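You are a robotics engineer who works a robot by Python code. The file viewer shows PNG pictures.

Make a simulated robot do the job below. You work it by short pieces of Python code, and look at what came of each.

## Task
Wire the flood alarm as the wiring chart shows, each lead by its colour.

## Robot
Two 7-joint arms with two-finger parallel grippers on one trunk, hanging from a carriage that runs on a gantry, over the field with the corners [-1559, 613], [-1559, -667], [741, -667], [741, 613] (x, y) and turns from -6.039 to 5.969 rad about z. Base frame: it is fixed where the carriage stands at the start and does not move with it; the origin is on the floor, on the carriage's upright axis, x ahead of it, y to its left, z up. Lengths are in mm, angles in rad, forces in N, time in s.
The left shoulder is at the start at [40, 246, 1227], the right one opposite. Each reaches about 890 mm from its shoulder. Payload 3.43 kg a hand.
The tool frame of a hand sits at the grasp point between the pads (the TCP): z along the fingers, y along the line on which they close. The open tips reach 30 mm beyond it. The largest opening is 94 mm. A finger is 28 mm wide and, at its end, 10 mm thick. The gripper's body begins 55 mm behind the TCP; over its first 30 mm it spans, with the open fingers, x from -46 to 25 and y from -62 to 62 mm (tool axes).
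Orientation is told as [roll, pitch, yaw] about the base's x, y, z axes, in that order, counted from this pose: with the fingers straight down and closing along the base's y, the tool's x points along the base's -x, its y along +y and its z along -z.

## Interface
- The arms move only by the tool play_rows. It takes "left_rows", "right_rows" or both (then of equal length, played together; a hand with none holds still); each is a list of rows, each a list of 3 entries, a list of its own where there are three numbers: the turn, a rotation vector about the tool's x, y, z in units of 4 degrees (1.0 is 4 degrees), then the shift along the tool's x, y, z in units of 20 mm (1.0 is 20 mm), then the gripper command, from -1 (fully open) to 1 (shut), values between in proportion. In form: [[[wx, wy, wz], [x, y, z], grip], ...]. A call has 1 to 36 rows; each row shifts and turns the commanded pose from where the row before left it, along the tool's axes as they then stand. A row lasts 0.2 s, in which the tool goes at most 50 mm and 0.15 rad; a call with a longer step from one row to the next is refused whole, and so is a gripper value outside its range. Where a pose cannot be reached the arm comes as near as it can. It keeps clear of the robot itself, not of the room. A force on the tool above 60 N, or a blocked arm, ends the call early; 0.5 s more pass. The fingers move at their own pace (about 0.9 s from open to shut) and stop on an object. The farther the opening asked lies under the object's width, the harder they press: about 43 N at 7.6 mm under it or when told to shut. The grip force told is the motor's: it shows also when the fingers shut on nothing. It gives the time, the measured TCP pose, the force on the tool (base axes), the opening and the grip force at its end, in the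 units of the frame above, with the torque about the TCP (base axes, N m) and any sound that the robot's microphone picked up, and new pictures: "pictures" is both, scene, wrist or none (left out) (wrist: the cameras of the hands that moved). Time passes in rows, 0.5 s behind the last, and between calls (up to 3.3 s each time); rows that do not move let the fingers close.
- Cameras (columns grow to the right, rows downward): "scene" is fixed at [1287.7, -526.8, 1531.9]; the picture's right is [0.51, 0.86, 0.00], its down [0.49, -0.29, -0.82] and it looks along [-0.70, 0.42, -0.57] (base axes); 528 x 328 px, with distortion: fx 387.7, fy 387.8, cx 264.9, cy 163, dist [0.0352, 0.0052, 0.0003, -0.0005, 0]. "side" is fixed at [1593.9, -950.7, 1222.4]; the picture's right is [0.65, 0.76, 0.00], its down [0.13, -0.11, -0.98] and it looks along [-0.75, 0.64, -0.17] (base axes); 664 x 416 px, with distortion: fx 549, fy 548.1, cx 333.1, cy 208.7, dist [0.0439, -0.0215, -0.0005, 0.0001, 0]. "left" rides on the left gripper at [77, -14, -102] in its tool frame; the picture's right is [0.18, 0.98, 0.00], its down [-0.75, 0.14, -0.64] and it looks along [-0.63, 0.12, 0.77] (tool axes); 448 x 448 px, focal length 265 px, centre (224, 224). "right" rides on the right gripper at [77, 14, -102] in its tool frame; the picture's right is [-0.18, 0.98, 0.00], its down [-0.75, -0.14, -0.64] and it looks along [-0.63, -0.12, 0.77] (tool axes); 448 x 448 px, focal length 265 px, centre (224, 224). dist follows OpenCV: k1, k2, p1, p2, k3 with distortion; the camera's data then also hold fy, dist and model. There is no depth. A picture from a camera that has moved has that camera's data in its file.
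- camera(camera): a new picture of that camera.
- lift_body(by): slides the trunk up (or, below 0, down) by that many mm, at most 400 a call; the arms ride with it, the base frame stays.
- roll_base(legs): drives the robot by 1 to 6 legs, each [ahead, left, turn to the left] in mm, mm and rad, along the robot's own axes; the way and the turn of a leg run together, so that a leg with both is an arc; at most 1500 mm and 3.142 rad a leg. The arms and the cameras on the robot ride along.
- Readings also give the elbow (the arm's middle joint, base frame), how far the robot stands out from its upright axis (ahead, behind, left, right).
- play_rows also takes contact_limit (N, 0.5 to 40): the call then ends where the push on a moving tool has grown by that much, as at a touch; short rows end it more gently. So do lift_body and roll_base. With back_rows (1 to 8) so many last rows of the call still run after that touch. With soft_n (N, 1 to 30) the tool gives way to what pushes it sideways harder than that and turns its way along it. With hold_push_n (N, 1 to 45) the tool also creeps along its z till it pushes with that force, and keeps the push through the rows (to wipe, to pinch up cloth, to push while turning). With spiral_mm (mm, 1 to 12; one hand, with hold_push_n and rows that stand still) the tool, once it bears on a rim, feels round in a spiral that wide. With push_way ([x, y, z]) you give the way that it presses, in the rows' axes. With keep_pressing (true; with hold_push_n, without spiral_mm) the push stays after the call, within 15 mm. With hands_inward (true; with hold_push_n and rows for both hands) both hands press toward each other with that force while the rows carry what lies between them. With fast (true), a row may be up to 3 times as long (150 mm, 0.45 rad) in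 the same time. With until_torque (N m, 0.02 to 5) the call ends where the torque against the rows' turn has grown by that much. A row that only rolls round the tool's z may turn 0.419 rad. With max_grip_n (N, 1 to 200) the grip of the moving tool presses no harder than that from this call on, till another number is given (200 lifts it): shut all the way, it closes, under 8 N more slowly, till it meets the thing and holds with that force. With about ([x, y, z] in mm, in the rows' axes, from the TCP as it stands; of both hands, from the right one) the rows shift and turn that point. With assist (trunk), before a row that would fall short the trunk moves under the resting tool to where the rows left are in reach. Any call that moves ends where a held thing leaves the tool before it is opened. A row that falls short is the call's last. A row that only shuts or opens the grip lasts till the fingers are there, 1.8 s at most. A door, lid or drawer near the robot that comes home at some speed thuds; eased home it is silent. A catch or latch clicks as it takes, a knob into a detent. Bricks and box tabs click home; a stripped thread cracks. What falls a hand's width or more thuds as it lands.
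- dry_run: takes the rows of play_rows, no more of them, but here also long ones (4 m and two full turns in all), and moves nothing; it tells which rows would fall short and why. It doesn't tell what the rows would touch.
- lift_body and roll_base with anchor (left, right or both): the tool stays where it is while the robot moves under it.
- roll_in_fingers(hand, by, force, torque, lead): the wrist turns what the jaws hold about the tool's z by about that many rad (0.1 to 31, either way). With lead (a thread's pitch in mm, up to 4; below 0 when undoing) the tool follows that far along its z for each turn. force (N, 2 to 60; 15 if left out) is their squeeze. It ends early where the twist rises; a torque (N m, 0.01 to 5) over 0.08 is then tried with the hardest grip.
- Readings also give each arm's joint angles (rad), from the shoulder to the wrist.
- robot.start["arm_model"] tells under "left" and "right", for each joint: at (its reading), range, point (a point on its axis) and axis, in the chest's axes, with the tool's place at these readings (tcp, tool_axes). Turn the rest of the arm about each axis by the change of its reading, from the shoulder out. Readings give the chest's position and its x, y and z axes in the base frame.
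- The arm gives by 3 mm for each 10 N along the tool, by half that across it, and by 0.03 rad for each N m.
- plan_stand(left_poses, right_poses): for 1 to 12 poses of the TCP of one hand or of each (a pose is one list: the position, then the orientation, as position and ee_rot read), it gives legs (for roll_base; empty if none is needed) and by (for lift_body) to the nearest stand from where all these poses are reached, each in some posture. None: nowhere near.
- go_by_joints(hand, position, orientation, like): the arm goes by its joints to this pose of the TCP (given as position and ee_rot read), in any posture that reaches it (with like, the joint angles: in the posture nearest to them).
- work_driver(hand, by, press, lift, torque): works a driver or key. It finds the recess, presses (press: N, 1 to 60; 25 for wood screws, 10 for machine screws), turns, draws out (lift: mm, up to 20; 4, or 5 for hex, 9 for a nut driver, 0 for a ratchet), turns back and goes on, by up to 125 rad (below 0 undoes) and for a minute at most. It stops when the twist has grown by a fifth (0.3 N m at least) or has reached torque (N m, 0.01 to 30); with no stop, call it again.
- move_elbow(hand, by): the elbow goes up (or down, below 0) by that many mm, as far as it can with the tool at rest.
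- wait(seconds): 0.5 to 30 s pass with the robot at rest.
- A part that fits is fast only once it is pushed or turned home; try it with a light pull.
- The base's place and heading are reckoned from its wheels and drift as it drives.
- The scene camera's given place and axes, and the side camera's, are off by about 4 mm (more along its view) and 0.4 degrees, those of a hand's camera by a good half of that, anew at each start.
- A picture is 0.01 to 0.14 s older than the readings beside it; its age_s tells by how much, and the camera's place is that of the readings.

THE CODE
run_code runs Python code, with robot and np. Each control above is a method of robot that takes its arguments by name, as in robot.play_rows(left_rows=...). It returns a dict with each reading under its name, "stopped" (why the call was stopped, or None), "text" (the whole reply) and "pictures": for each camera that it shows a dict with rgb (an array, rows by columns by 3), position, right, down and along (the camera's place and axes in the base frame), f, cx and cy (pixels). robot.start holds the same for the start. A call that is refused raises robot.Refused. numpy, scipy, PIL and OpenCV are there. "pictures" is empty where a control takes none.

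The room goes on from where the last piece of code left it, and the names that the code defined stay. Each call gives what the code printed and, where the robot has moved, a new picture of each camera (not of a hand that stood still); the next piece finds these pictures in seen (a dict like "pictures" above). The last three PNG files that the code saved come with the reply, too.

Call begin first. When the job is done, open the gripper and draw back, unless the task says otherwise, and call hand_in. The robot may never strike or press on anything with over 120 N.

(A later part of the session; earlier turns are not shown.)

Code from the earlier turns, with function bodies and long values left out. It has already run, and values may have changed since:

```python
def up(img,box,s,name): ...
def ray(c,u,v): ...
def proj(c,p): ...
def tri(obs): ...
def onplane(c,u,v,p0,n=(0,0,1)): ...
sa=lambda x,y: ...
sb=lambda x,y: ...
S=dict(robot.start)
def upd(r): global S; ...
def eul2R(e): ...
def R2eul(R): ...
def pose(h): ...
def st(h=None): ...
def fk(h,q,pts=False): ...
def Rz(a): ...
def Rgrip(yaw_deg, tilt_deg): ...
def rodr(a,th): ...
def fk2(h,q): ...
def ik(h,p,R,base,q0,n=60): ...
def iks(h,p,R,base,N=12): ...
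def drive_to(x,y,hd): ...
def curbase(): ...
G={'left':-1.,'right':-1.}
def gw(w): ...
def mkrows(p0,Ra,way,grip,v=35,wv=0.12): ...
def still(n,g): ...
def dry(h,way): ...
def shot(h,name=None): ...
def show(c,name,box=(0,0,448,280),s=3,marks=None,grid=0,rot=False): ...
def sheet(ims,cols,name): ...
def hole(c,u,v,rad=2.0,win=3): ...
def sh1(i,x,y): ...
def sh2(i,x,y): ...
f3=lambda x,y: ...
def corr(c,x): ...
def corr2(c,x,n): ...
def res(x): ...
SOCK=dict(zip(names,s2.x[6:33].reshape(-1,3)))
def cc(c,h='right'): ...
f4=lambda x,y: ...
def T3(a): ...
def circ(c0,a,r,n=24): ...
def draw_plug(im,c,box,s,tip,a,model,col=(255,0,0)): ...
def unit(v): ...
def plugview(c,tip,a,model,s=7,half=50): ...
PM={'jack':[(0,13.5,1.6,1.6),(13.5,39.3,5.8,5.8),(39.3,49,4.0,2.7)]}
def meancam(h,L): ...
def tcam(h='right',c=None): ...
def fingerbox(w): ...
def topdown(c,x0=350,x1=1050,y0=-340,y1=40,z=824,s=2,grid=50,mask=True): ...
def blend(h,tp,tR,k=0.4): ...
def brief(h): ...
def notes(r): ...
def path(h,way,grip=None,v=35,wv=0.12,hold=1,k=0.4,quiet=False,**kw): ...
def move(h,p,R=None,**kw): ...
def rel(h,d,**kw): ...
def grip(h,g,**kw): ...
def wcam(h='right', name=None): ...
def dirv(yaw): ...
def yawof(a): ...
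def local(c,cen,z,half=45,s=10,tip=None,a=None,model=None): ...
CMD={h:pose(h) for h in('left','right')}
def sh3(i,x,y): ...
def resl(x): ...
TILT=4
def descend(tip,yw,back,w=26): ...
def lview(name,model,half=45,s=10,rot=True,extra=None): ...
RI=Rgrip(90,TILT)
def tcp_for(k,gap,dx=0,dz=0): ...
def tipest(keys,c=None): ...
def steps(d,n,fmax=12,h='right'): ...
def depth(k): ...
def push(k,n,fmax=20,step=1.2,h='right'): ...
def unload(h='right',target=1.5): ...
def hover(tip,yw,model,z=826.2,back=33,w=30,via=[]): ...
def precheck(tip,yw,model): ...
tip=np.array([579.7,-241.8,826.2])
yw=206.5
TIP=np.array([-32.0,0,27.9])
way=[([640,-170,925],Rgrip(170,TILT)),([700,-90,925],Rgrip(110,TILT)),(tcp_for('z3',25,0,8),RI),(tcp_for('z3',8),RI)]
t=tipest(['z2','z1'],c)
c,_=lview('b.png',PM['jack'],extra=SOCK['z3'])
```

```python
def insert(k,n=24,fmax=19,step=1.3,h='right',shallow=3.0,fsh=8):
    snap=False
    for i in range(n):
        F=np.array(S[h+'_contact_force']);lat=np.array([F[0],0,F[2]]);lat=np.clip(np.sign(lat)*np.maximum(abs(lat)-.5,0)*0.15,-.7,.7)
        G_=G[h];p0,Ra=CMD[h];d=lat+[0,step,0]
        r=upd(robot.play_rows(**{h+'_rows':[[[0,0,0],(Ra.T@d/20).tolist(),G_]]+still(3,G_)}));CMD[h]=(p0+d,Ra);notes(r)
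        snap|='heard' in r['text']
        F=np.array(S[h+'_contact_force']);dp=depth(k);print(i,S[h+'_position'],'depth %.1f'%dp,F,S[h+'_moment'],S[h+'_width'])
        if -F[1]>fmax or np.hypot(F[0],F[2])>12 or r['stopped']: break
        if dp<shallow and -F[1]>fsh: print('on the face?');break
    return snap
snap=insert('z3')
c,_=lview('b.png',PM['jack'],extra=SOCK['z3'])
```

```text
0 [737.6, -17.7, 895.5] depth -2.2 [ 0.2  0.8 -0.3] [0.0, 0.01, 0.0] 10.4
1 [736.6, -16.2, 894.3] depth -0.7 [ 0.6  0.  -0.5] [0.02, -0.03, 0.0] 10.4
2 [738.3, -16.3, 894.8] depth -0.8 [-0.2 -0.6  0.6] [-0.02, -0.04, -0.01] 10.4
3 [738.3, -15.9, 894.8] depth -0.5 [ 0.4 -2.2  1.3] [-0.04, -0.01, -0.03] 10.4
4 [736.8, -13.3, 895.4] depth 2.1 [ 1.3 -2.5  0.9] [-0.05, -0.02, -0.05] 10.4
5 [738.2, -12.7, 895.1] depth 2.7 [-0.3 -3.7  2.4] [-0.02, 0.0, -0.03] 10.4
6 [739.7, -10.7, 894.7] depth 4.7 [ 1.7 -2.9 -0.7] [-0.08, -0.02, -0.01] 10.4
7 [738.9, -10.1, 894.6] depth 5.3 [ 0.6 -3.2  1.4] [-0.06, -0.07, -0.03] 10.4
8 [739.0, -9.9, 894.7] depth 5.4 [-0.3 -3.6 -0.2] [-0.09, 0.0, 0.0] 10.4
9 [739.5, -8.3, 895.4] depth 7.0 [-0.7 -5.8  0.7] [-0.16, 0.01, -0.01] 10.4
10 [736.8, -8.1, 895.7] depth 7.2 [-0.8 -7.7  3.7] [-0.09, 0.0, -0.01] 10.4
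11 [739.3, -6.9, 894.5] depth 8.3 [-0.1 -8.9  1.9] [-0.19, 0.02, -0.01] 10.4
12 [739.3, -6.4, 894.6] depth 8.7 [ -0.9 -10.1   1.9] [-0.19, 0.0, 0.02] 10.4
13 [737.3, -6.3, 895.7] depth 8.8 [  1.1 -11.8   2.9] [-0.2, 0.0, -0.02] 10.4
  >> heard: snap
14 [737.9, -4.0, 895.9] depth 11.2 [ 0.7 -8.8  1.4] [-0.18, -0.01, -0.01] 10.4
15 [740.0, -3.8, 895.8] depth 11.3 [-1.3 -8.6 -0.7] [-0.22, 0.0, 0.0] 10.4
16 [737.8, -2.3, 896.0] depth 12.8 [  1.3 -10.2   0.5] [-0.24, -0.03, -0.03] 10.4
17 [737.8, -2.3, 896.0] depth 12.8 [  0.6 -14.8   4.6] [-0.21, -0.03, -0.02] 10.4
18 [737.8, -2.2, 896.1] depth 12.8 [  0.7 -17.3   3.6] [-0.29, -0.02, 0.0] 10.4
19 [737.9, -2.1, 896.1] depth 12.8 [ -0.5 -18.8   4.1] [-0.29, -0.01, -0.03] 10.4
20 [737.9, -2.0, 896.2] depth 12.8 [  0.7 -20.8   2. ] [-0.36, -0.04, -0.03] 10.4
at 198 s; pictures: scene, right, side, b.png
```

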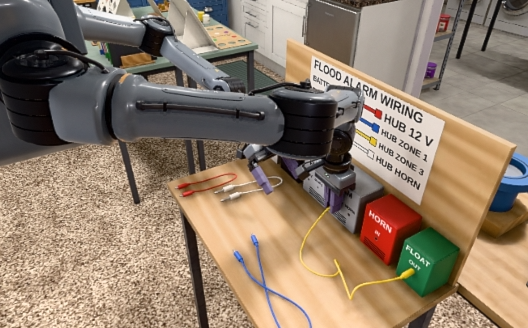

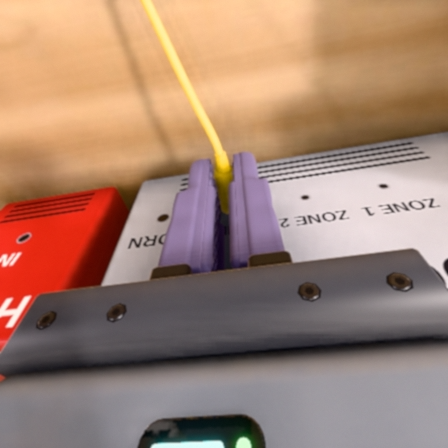

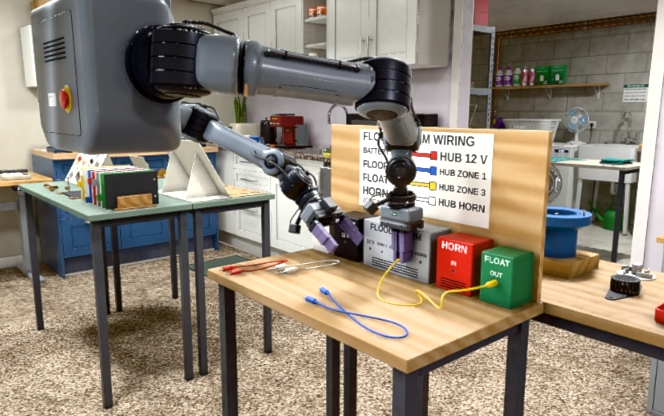

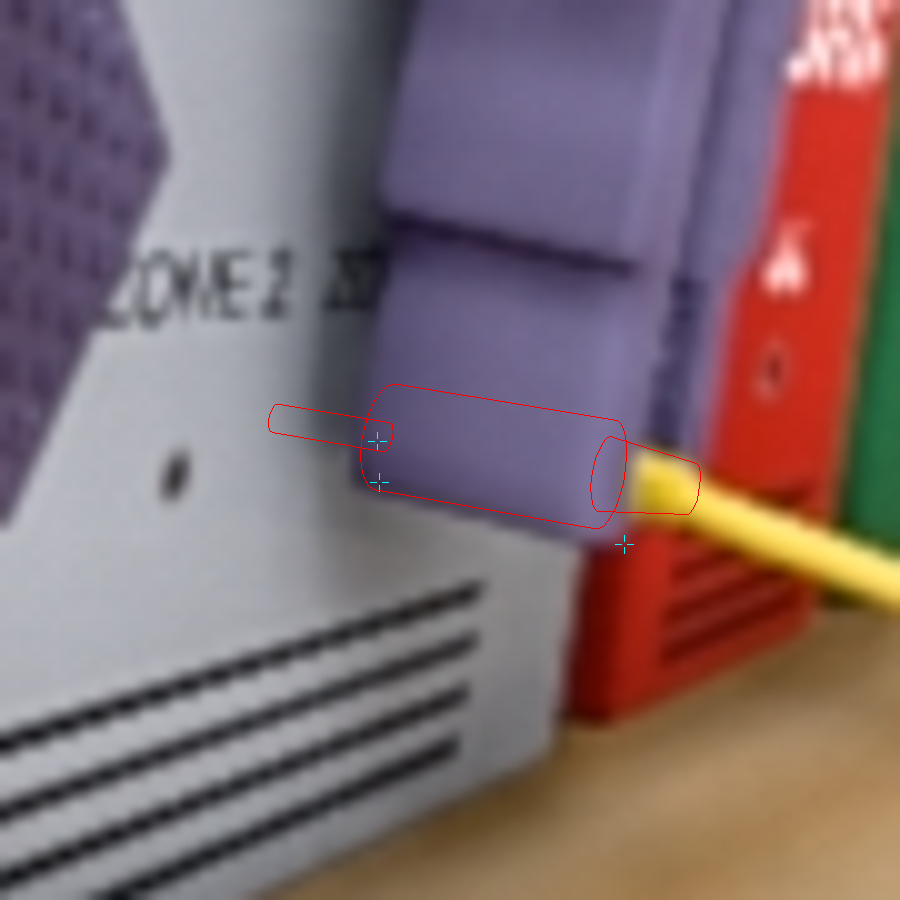

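```python
def release(w=28,back=-6):
    h='right'
    for i in range(4):
        F=np.array(S[h+'_contact_force'])
        if -F[1]<5: break
        d=np.array([np.clip(F[0]*.1,-.5,.5),np.clip((F[1]+2.5)*0.3,-3.5,0),np.clip(F[2]*.1,-.5,.5)]);p0,Ra=CMD[h]
        r=upd(robot.play_rows(**{h+'_rows':[[[0,0,0],(Ra.T@d/20).tolist(),G[h]]]+still(3,G[h])}));CMD[h]=(p0+d,Ra);notes(r)
        print('  unload',S[h+'_position'],S[h+'_contact_force'])
    grip('right',gw(w));CMD['right']=pose('right')
    rel('right',[0,back,42],v=10,contact_limit=6)
def lplug(k,name='b.png',half=40,s=10):
    c=wcam('left');m=proj(c,SOCK[k]+[0,-15,0]).round().astype(int)
    return show(c,name,(m[0]-half,m[1]-half,m[0]+half,m[1]+half),s,rot=True,marks=proj(c,SOCK[k]))
release();lplug('z3')
LP2=(np.array([330,-60,1000.]),Rgrip(0,50))
path('left',[LP2],quiet=True)
PM['big']=[(0,30,3.15,3.15),(30,60,7.7,7.7),(60,70,4.8,3.)]
L=hover((520.5,-212),270,PM['big'],z=828.1,back=50,w=34,via=[(np.array([690,-100,950.]),Rgrip(130,TILT)),(np.array([600,-150,940.]),Rgrip(200,TILT))])
```

```text
unload [737.9, -2.2, 896.1] [0.2, -12.2, -2.2]
  unload [737.8, -2.3, 896.0] [0.6, -8.8, -2.8]
  unload [737.8, -2.4, 895.9] [0.5, -4.1, -4.0]
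right p [737.8, -2.4, 895.9] rot [-0.003, -0.055, 1.574] F [-0.1, -0.1, -0.4] M [-0.01, -0.01, 0.0] w 28.4 g 0.1 stop: None
right p [738.7, -8.7, 940.1] rot [0.0, -0.069, 1.574] F [-1.1, 0.4, -0.9] M [0.01, -0.02, 0.03] w 28.4 g 0.0 stop: None
off by [-1.7  3.5  1.7]
right p [518.8, -158.5, 885.7] rot [-0.002, -0.064, -1.571] F [0.4, -0.7, 0.1] M [-0.01, 0.0, 0.01] w 34.3 g 0.1 stop: None
at 214 s; pictures: scene, right, left, side, b.png, a.png
```

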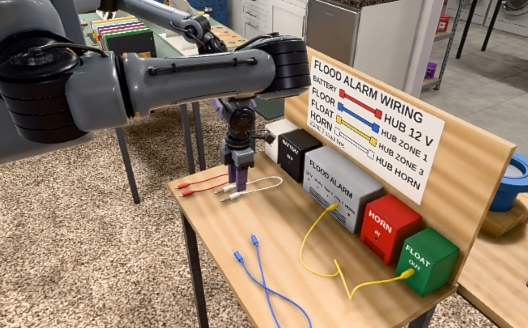

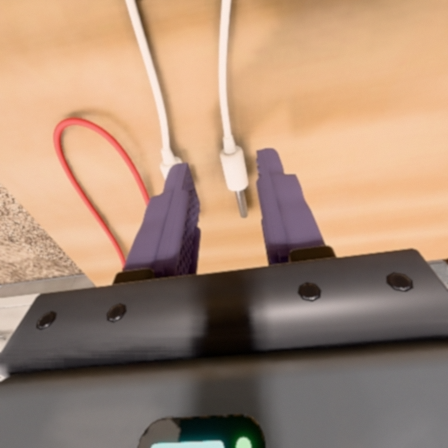

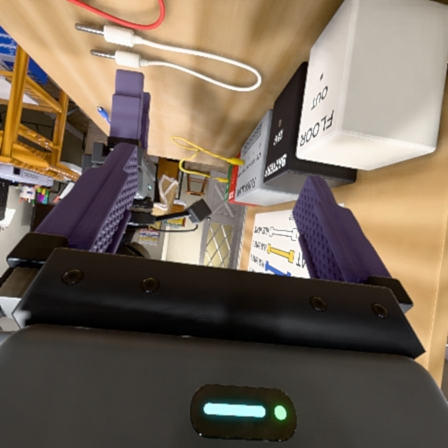

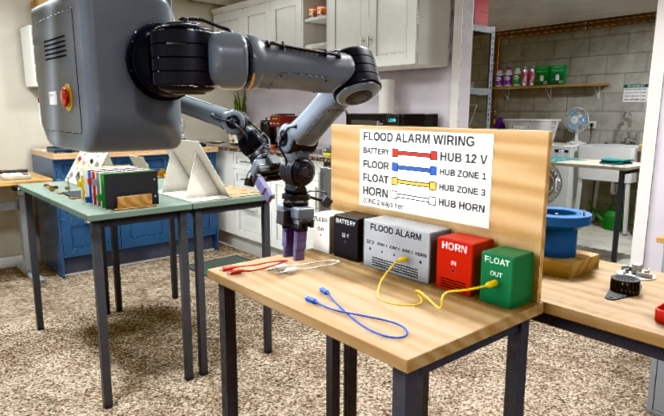

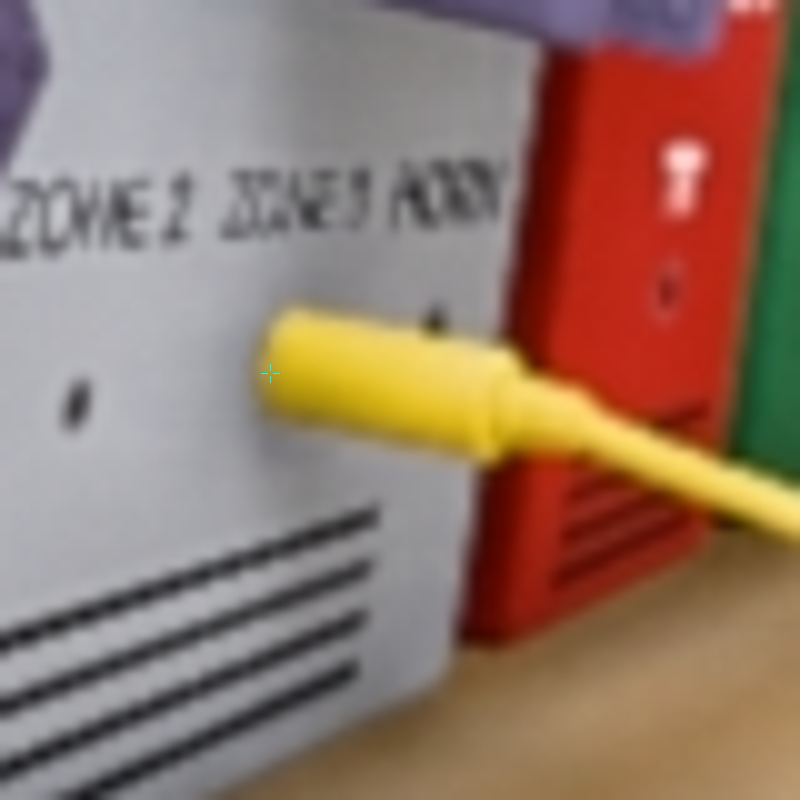

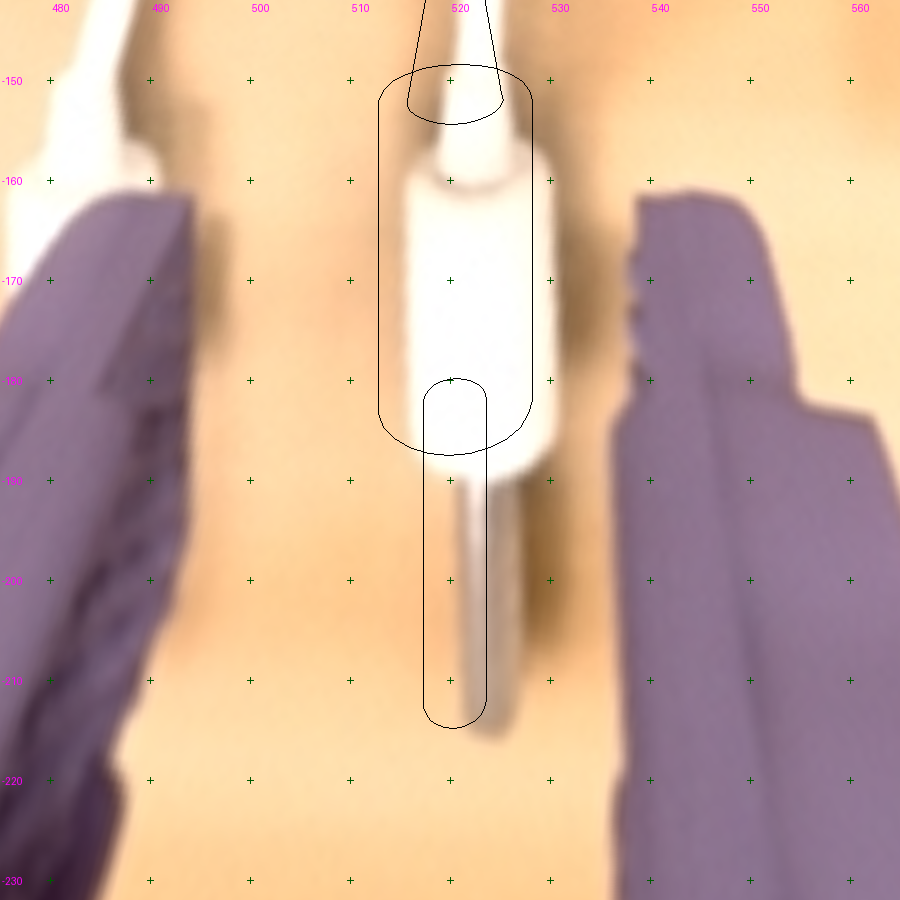

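```python
st('right')
PM['big']=[(0,29.5,3.15,3.15),(29.5,56,7.5,7.5),(56,66,4.0,2.8)]
tip=np.array([524.2,-213.8,827.9]);yw=271.
r=descend(tip,yw,29.5+19.3,w=29)
c,L=precheck(tip,yw,PM['big'])
```

```text
right p [518.8, -158.5, 885.7] rot [-0.002, -0.064, -1.571] F [0.4, -0.7, 0.1] M [-0.01, 0.0, 0.01] w 34.3 g 0.1 q [1.571, 0.204, -2.061, 1.693, -1.087, 0.005, -0.091] el [767.3, -191.4, 1286.4]
t 213.5 stopped None base [482.3, -568.7, 1.578] chest [480.4, -567.7, 1300.6]
right p [523.8, -163.4, 853.8] rot [-0.002, -0.062, -1.557] F [-0.3, -0.1, 0.0] M [-0.02, -0.01, 0.03] w 29.6 g 0.0 stop: None
[ 523.4  -163.39  852.98] tip in tool [-48.77   0.16  28.16] axis [-1.    0.    0.06]
at 216 s; pictures: scene, right, side, a.png
```

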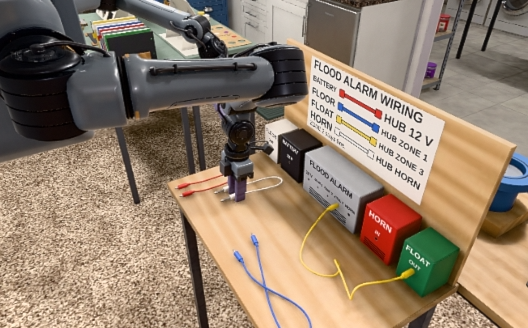

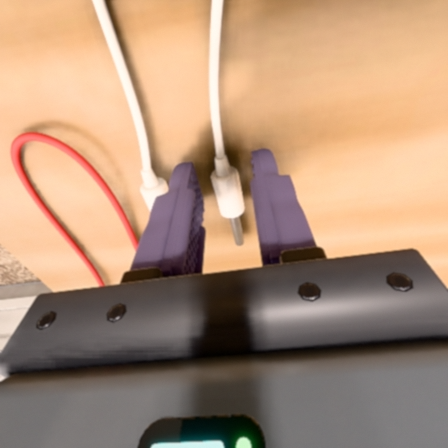

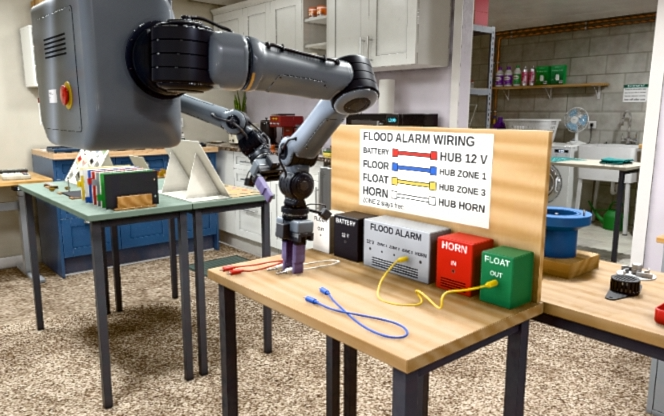

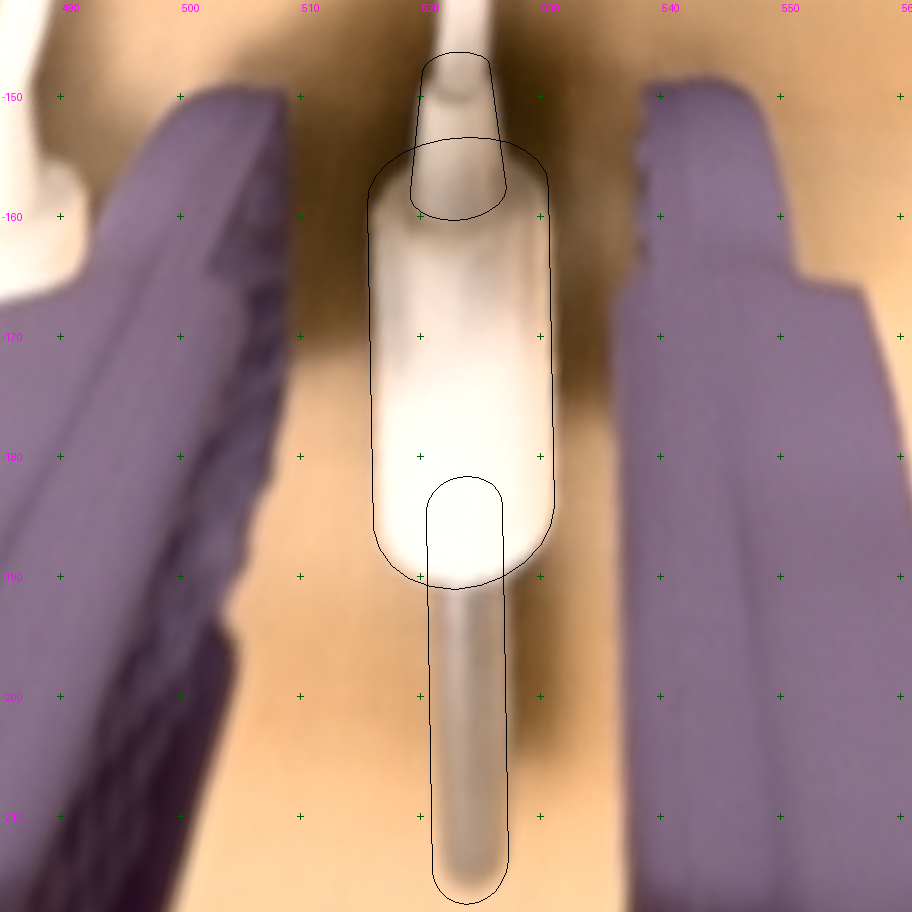

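```python
TIP=np.array([-48.3,0,28.0])
r=grip('right',1.0)
r=rel('right',[0,0,30],v=10,quiet=True)
way=[([535,-150,950],Rgrip(250,TILT)),([575,-135,960],Rgrip(170,TILT)),([640,-115,950],Rgrip(110,TILT))]
r=path('right',way,v=12,wv=0.08,hold=2)
```

```text
right p [523.8, -163.4, 853.8] rot [-0.002, -0.062, -1.557] F [0.2, 0.0, 0.0] M [0.01, 0.02, 0.02] w 12.9 g 43.1 stop: None
right p [640.8, -115.1, 949.5] rot [-0.004, -0.072, 1.917] F [-1.0, 0.6, 0.1] M [-0.01, 0.02, -0.02] w 12.9 g 42.9 stop: None
at 228 s; pictures: scene, right, side
```

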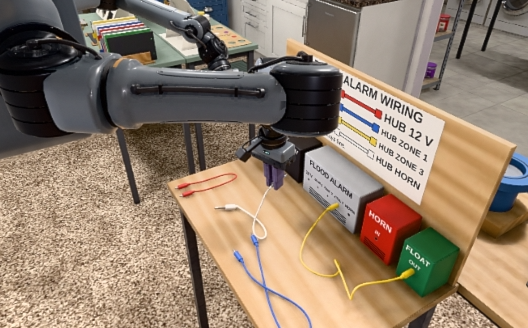

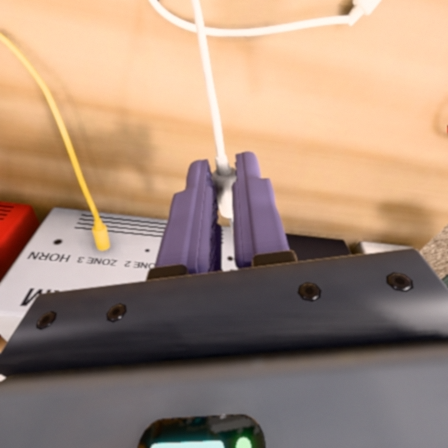

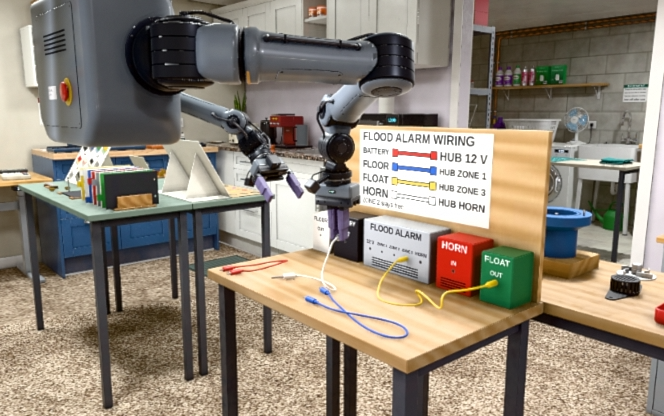

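```python
way=[([720,-90,950],RI),(tcp_for('hh',20,0,45),RI),(tcp_for('hh',8),RI)]
r=path('right',way,v=12,wv=0.08,hold=2)
r=path('left',[([480,-75,960],Rgrip(5,52)),([635,-75,935],Rgrip(10,50))],quiet=True)
c,_=lview('b.png',PM['big'],extra=SOCK['hh'],half=55,s=8)
c=wcam();t=tipest(['horn','z2'],c);print('tip',t-SOCK['hh'],c['tcp']+c['R']@TIP-SOCK['hh'])
show(c,'a.png',(20,120,448,280),3,marks=proj(c,np.array(list(SOCK.values()))),grid=20)
```

```text
right p [778.0, -39.5, 894.8] rot [0.003, -0.072, 1.573] F [0.0, -0.2, 0.3] M [-0.01, 0.02, 0.03] w 12.9 g 43.0 stop: None
  horn [108.69 266.19] [-0.23  0.    0.24]
  z2 [368.19 231.94] [-0.12  0.    0.17]
tip [-1.26 -7.42  0.93] [-1.44 -7.42  1.13]
at 235 s; pictures: scene, right, left, side, b.png, a.png
```

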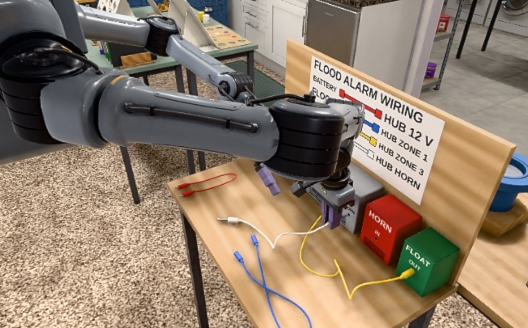

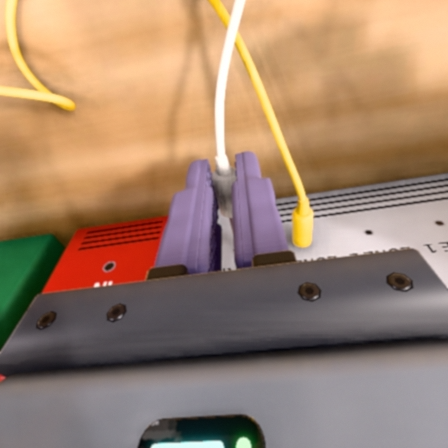

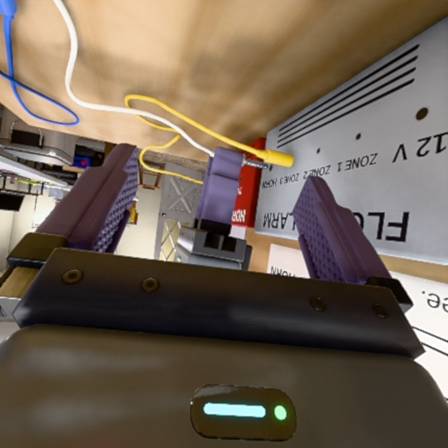

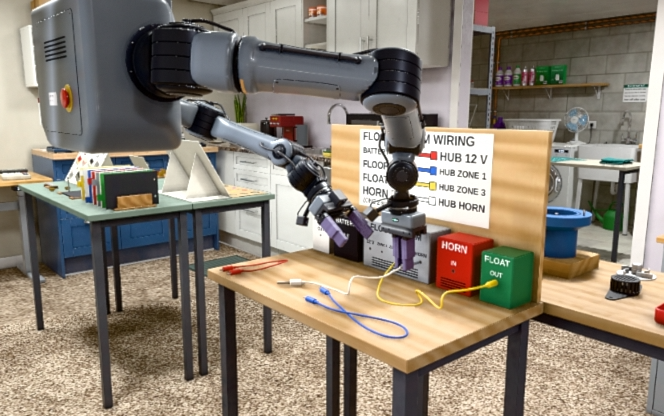

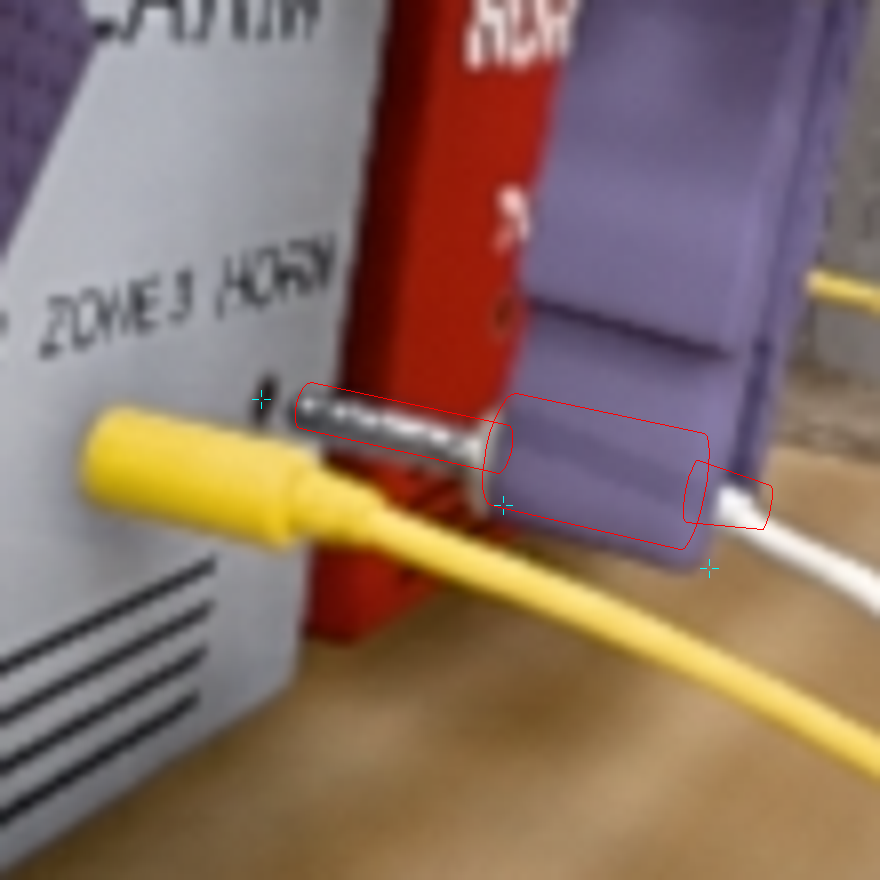

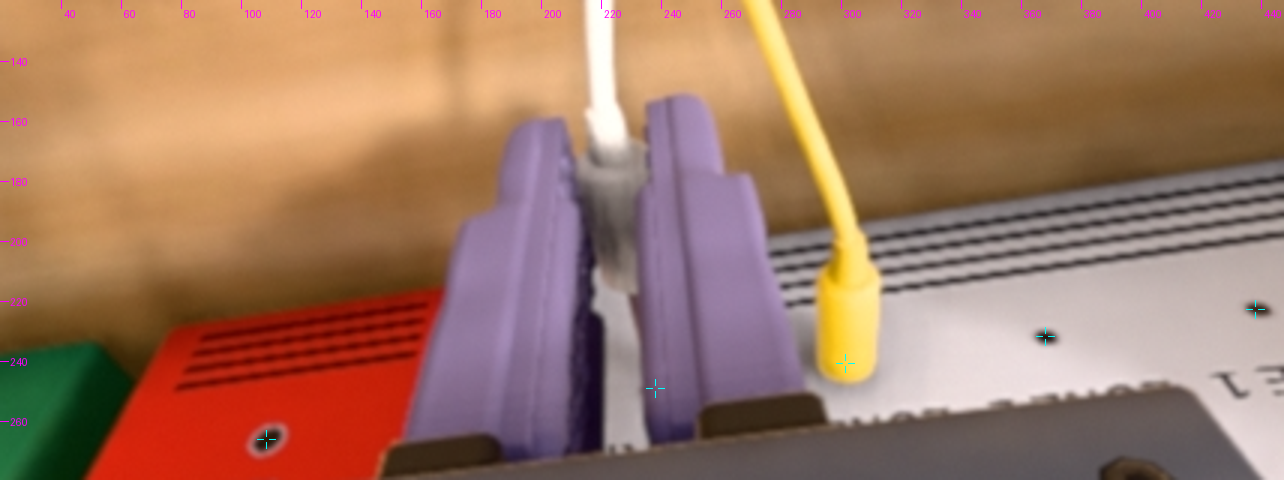

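```python
r=rel('right',[1.3,3.5,0],v=2,hold=2)
c=wcam();t=tipest(['horn','z2'],c);print('tip',t-SOCK['hh'])
c,_=lview('a.png',PM['big'],extra=SOCK['hh'],half=55,s=8)
snap=insert('hh',n=10,step=1.5)
c,_=lview('b.png',PM['big'],extra=SOCK['hh'],half=55,s=8)
```

```text
right p [780.8, -37.6, 893.8] rot [0.003, -0.072, 1.573] F [-0.1, 0.4, -0.7] M [0.01, 0.02, 0.01] w 12.9 g 43.5 stop: None
  horn [108.81 263.44] [ 0.35  0.   -0.93]
  z2 [371.81 228.19] [-0.14  0.   -1.18]
tip [ 0.36 -4.82  1.32]
0 [780.3, -35.8, 895.4] depth -4.0 [-0.7  0.7  0.5] [0.0, -0.02, 0.0] 12.9
1 [779.2, -32.4, 894.5] depth -0.6 [-0.3 -0.3 -0.1] [0.02, 0.0, 0.01] 12.9
2 [779.5, -31.9, 894.6] depth -0.1 [-1.2 -1.3 -0.1] [0.0, 0.01, 0.03] 12.9
3 [781.2, -29.6, 894.1] depth 2.2 [-0.4  0.3  1. ] [0.05, 0.01, 0.06] 12.9
4 [781.6, -28.8, 893.7] depth 3.0 [ 1.1 -0.1  0.1] [0.04, 0.01, -0.02] 12.9
5 [781.7, -27.0, 894.9] depth 4.8 [-0.8 -1.1  0.5] [-0.02, 0.0, 0.01] 12.9
6 [780.3, -24.5, 894.6] depth 7.3 [-0.5 -0.2  0. ] [0.02, 0.05, 0.02] 12.9
7 [780.4, -24.1, 894.6] depth 7.6 [-1.8 -1.8  1. ] [-0.01, 0.03, 0.06] 12.9
8 [780.1, -24.6, 896.0] depth 7.1 [-0.7 -3.9  1.6] [0.01, 0.04, 0.05] 12.9
9 [780.7, -23.5, 895.0] depth 8.2 [-1.4 -4.7  1.4] [-0.02, 0.0, 0.01] 12.9
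at 245 s; pictures: scene, right, side, a.png, b.png
```

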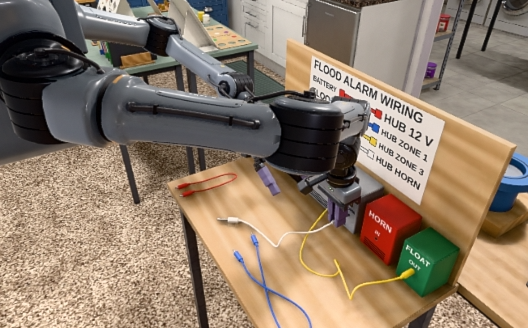

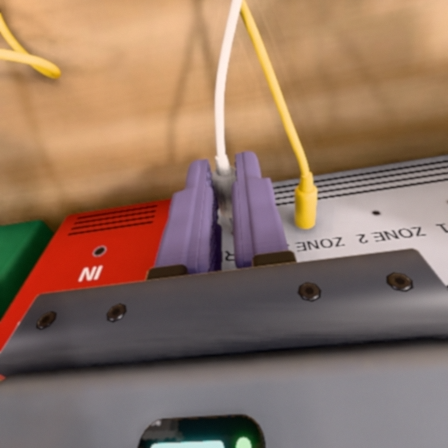

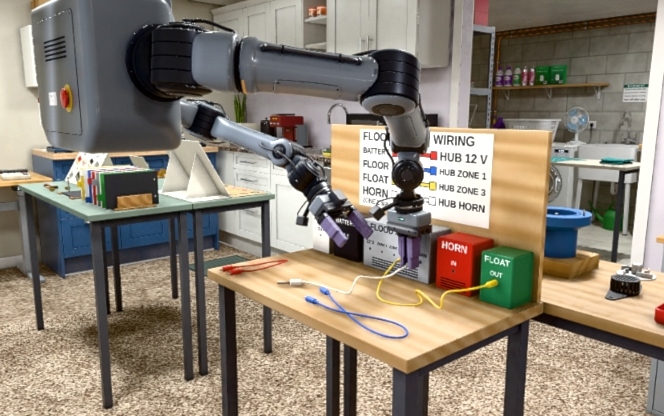

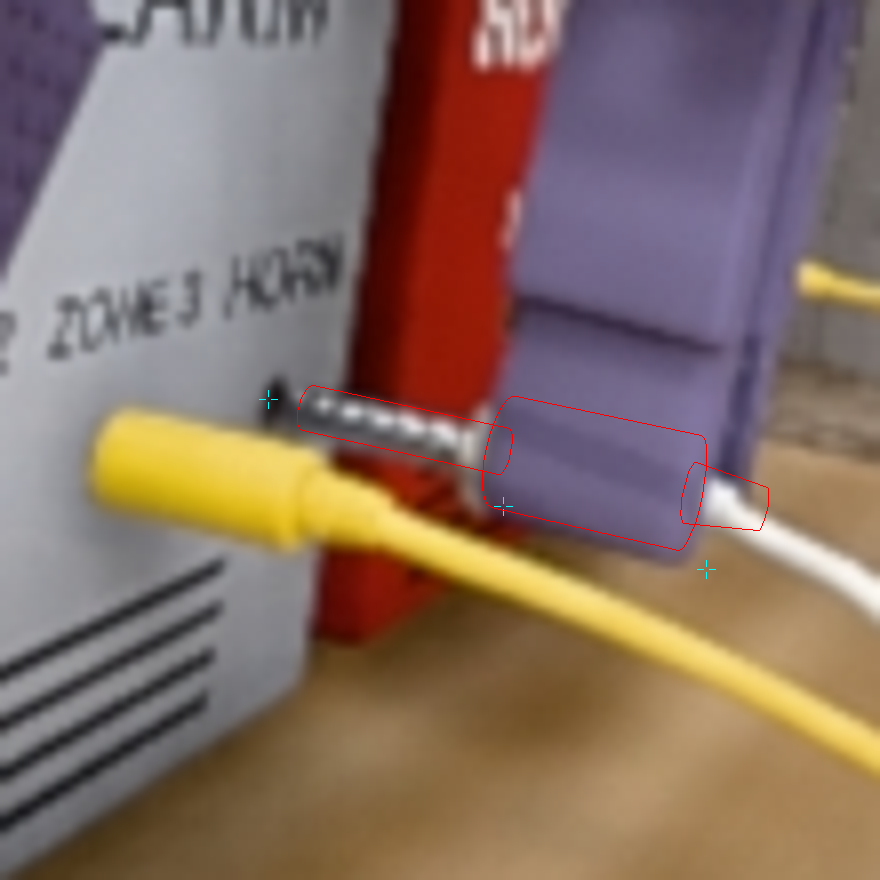

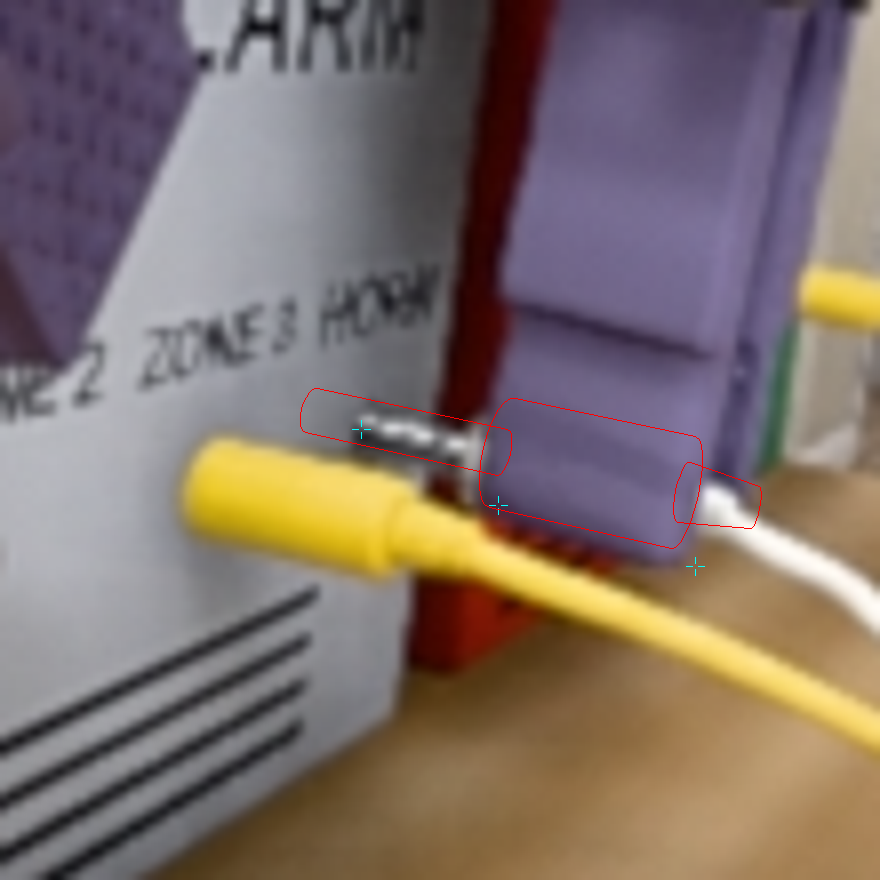

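```python
snap=insert('hh',n=26,step=1.5,fmax=22)
c,_=lview('b.png',PM['big'],extra=SOCK['hh'],half=55,s=8)
```

```text
0 [779.6, -20.1, 895.3] depth 11.6 [ 0.1 -3.3  1.4] [-0.05, -0.02, 0.03] 12.9
1 [781.4, -18.5, 894.1] depth 13.2 [-1.3 -2.8  0.9] [-0.01, 0.05, 0.03] 12.9
2 [779.4, -18.9, 894.4] depth 12.8 [-0.5 -2.1  1.1] [-0.02, 0.0, -0.04] 12.9
3 [780.3, -17.2, 894.3] depth 14.5 [-0.5 -5.8  2.3] [-0.04, 0.01, 0.0] 12.9
4 [780.3, -16.7, 894.4] depth 14.9 [ 0.6 -7.4  2.4] [-0.05, 0.04, 0.02] 12.9
5 [780.5, -16.2, 894.7] depth 15.3 [-0.6 -8.7  3.7] [-0.11, 0.02, 0.04] 12.9
6 [780.1, -15.2, 896.4] depth 16.3 [-0.3 -9.6  3.3] [-0.18, 0.06, 0.06] 12.9
7 [780.1, -14.9, 896.5] depth 16.5 [ -0.8 -11.5   2.9] [-0.16, 0.03, 0.08] 12.9
8 [780.9, -11.5, 895.2] depth 20.0 [-0.6 -8.5  1.4] [-0.15, 0.0, 0.01] 12.9
9 [779.7, -10.3, 895.4] depth 21.2 [-0.9 -9.1  1.6] [-0.15, 0.02, 0.02] 12.9
10 [780.5, -9.2, 895.5] depth 22.2 [-0.7 -9.  -0.3] [-0.25, 0.01, 0.01] 12.9
11 [780.2, -7.2, 895.4] depth 24.2 [-0.7 -9.7 -0.1] [-0.23, 0.0, 0.0] 12.9
12 [780.3, -6.8, 895.4] depth 24.6 [-1.1 -8.8 -0.2] [-0.25, 0.0, 0.04] 12.9
  >> heard: snap
13 [780.1, -5.7, 895.1] depth 25.7 [-0.4 -9.6 -1.2] [-0.24, 0.02, 0.03] 12.9
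14 [780.4, -4.6, 896.5] depth 26.8 [  0.8 -10.8   0.5] [-0.26, -0.01, -0.01] 12.9
15 [780.5, -4.5, 896.6] depth 26.7 [ -1.8 -15.5   2.3] [-0.26, 0.02, -0.01] 12.9
16 [780.5, -4.4, 896.7] depth 26.8 [ -1.  -19.9   3.1] [-0.28, 0.04, -0.03] 12.9
17 [780.4, -4.4, 896.7] depth 26.8 [ -0.3 -21.6   5.2] [-0.29, -0.01, -0.07] 12.9
18 [780.4, -4.2, 896.8] depth 26.9 [  0.2 -24.2   4.4] [-0.39, -0.01, -0.03] 12.9
at 263 s; pictures: scene, right, side, b.png
```

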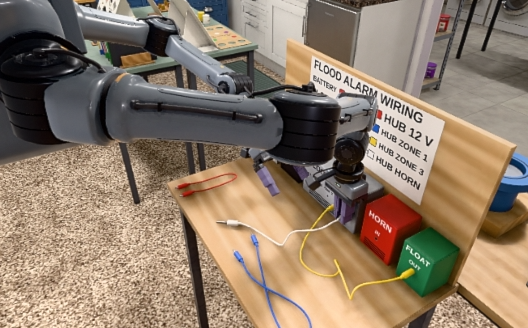

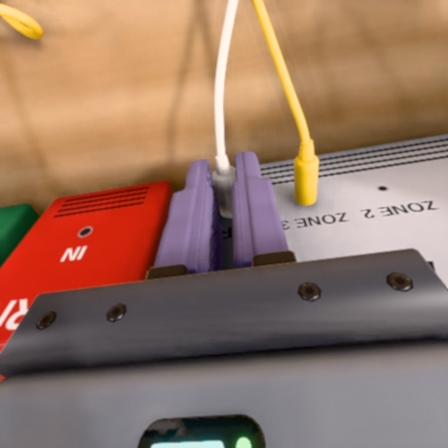

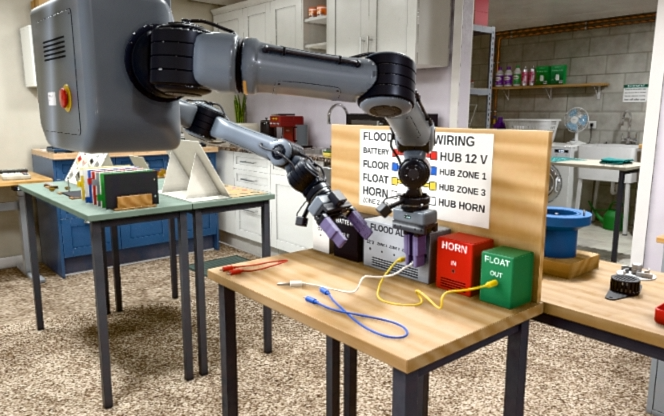

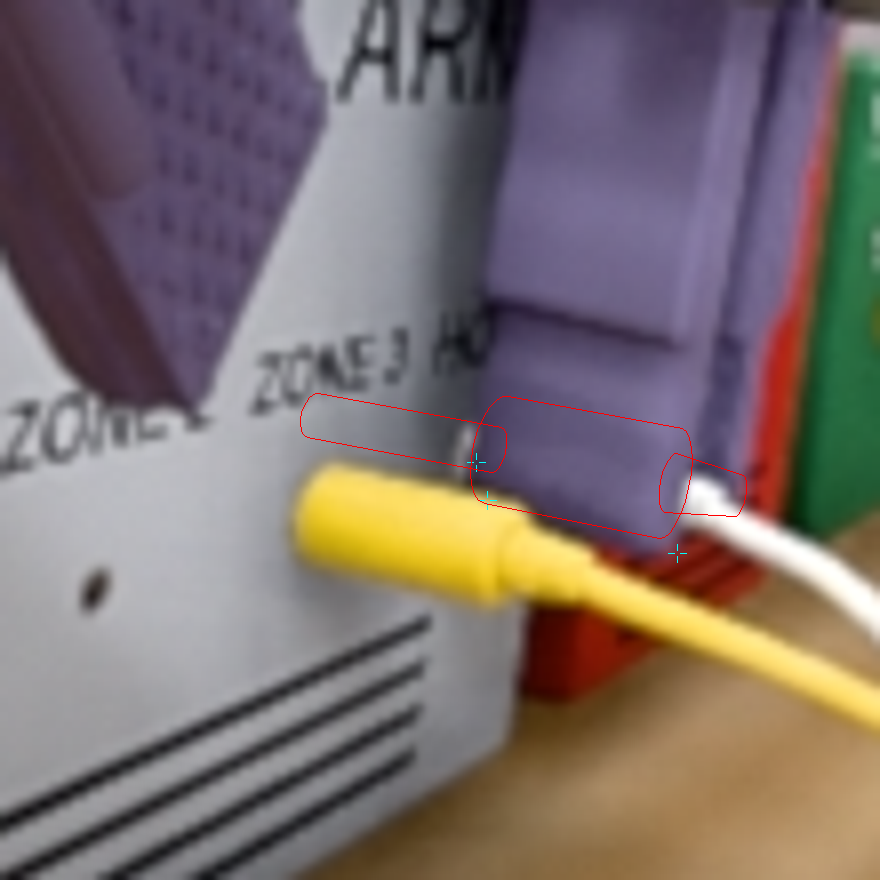

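```python
release();lplug('hh')
path('left',[([480,-75,960],Rgrip(5,52)),LP2],quiet=True)
path('right',[([740,-100,965],Rgrip(130,TILT)),([640,-185,960],Rgrip(205,TILT))],grip=gw(60),quiet=True)
c=wcam();topdown(c,480,830,-320,-40,826,3).save('a.png')
```

```text
unload [780.3, -4.3, 896.7] [-0.4, -14.7, -0.6]
  unload [780.3, -4.5, 896.5] [0.0, -6.8, -3.9]
  unload [780.3, -4.5, 896.4] [0.3, -5.1, -3.6]
  unload [780.3, -4.6, 896.4] [1.7, -2.8, -6.0]
right p [780.3, -4.5, 896.5] rot [-0.001, -0.051, 1.572] F [0.2, -0.1, -0.6] M [-0.04, 0.02, -0.01] w 28.0 g 0.2 stop: None
right p [779.4, -8.9, 940.6] rot [0.001, -0.069, 1.57] F [0.4, -0.9, 0.0] M [0.0, 0.0, -0.01] w 28.0 g 0.0 stop: None
at 278 s; pictures: scene, right, left, side, b.png, a.png
```

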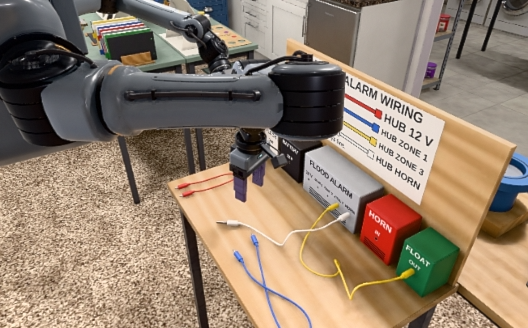

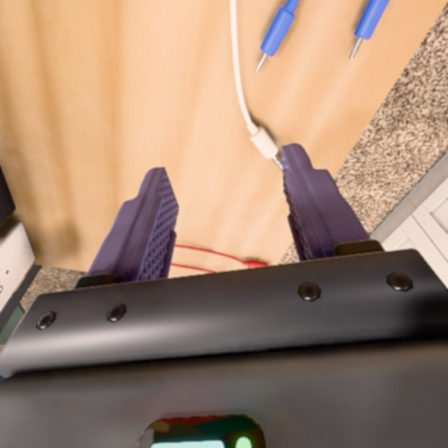

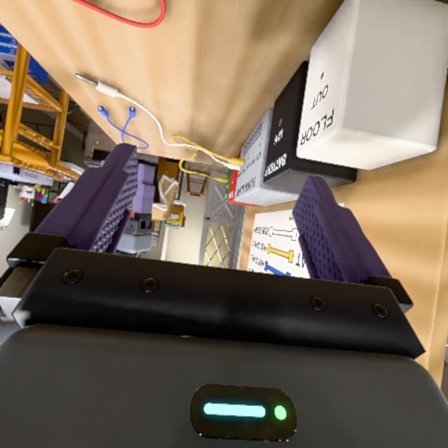

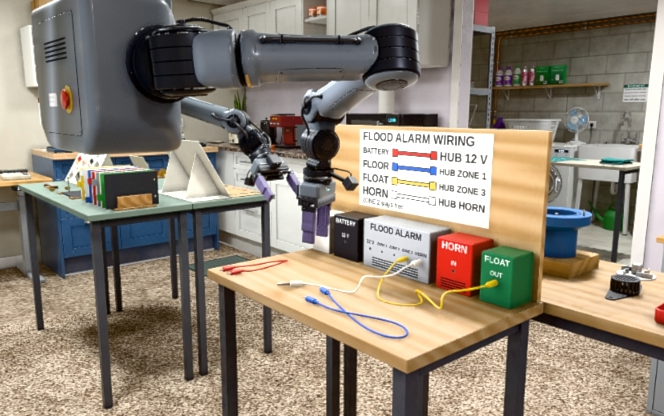

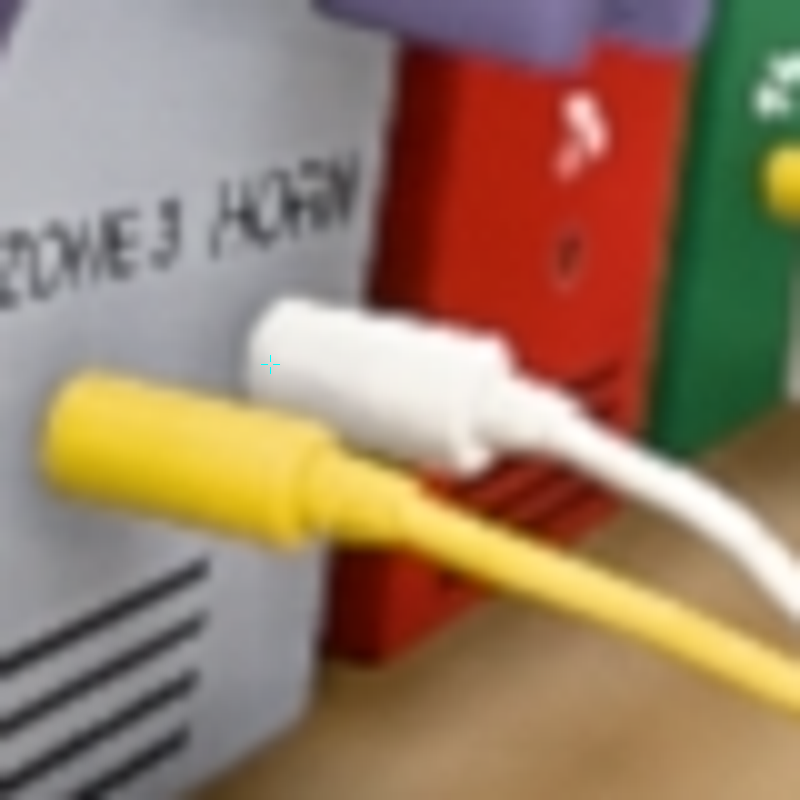

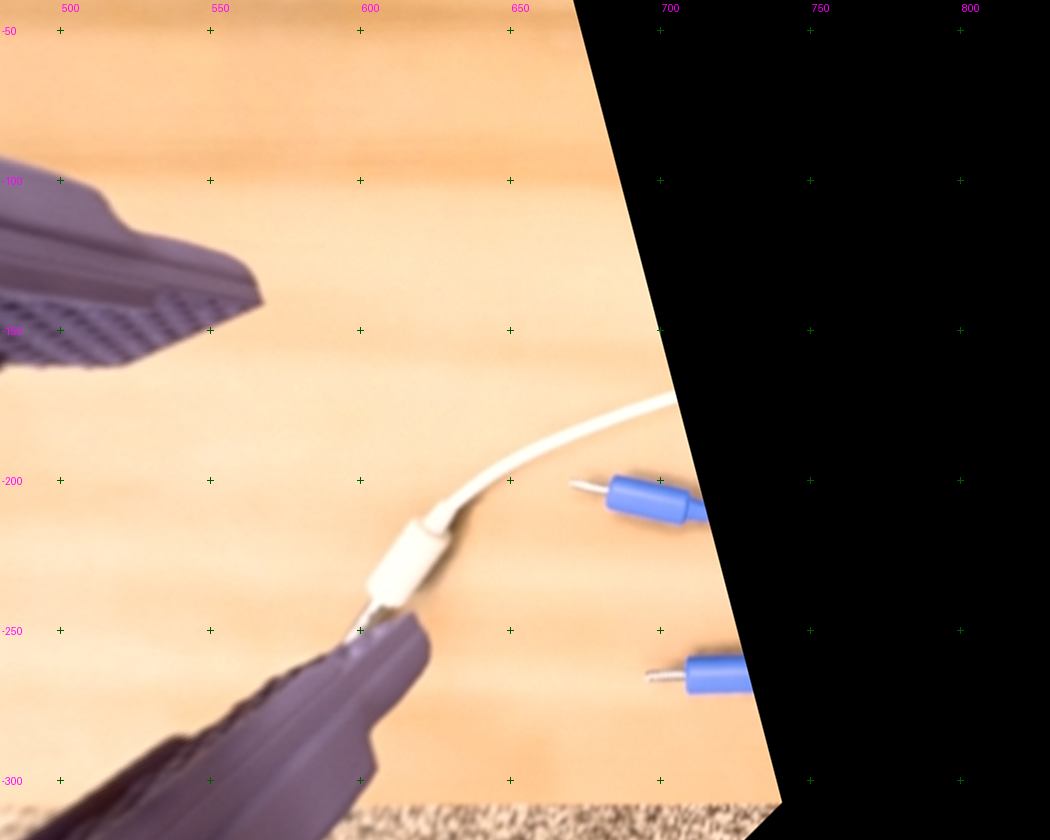

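```python
L=hover((591,-261),233.5,PM['big'],z=827.9,back=49,w=34)
c=wcam('left');tip=np.array([591,-261,827.9]);plugview(c,tip,dirv(233.5),PM['big'],s=10,half=35).rotate(180).save('b.png')
```

```text
right p [619.3, -221.1, 882.9] rot [-0.005, -0.06, -2.203] F [0.9, -0.1, -0.7] M [0.0, 0.02, -0.02] w 33.7 g 0.2 stop: None
at 280 s; pictures: scene, right, side, a.png, b.png
```

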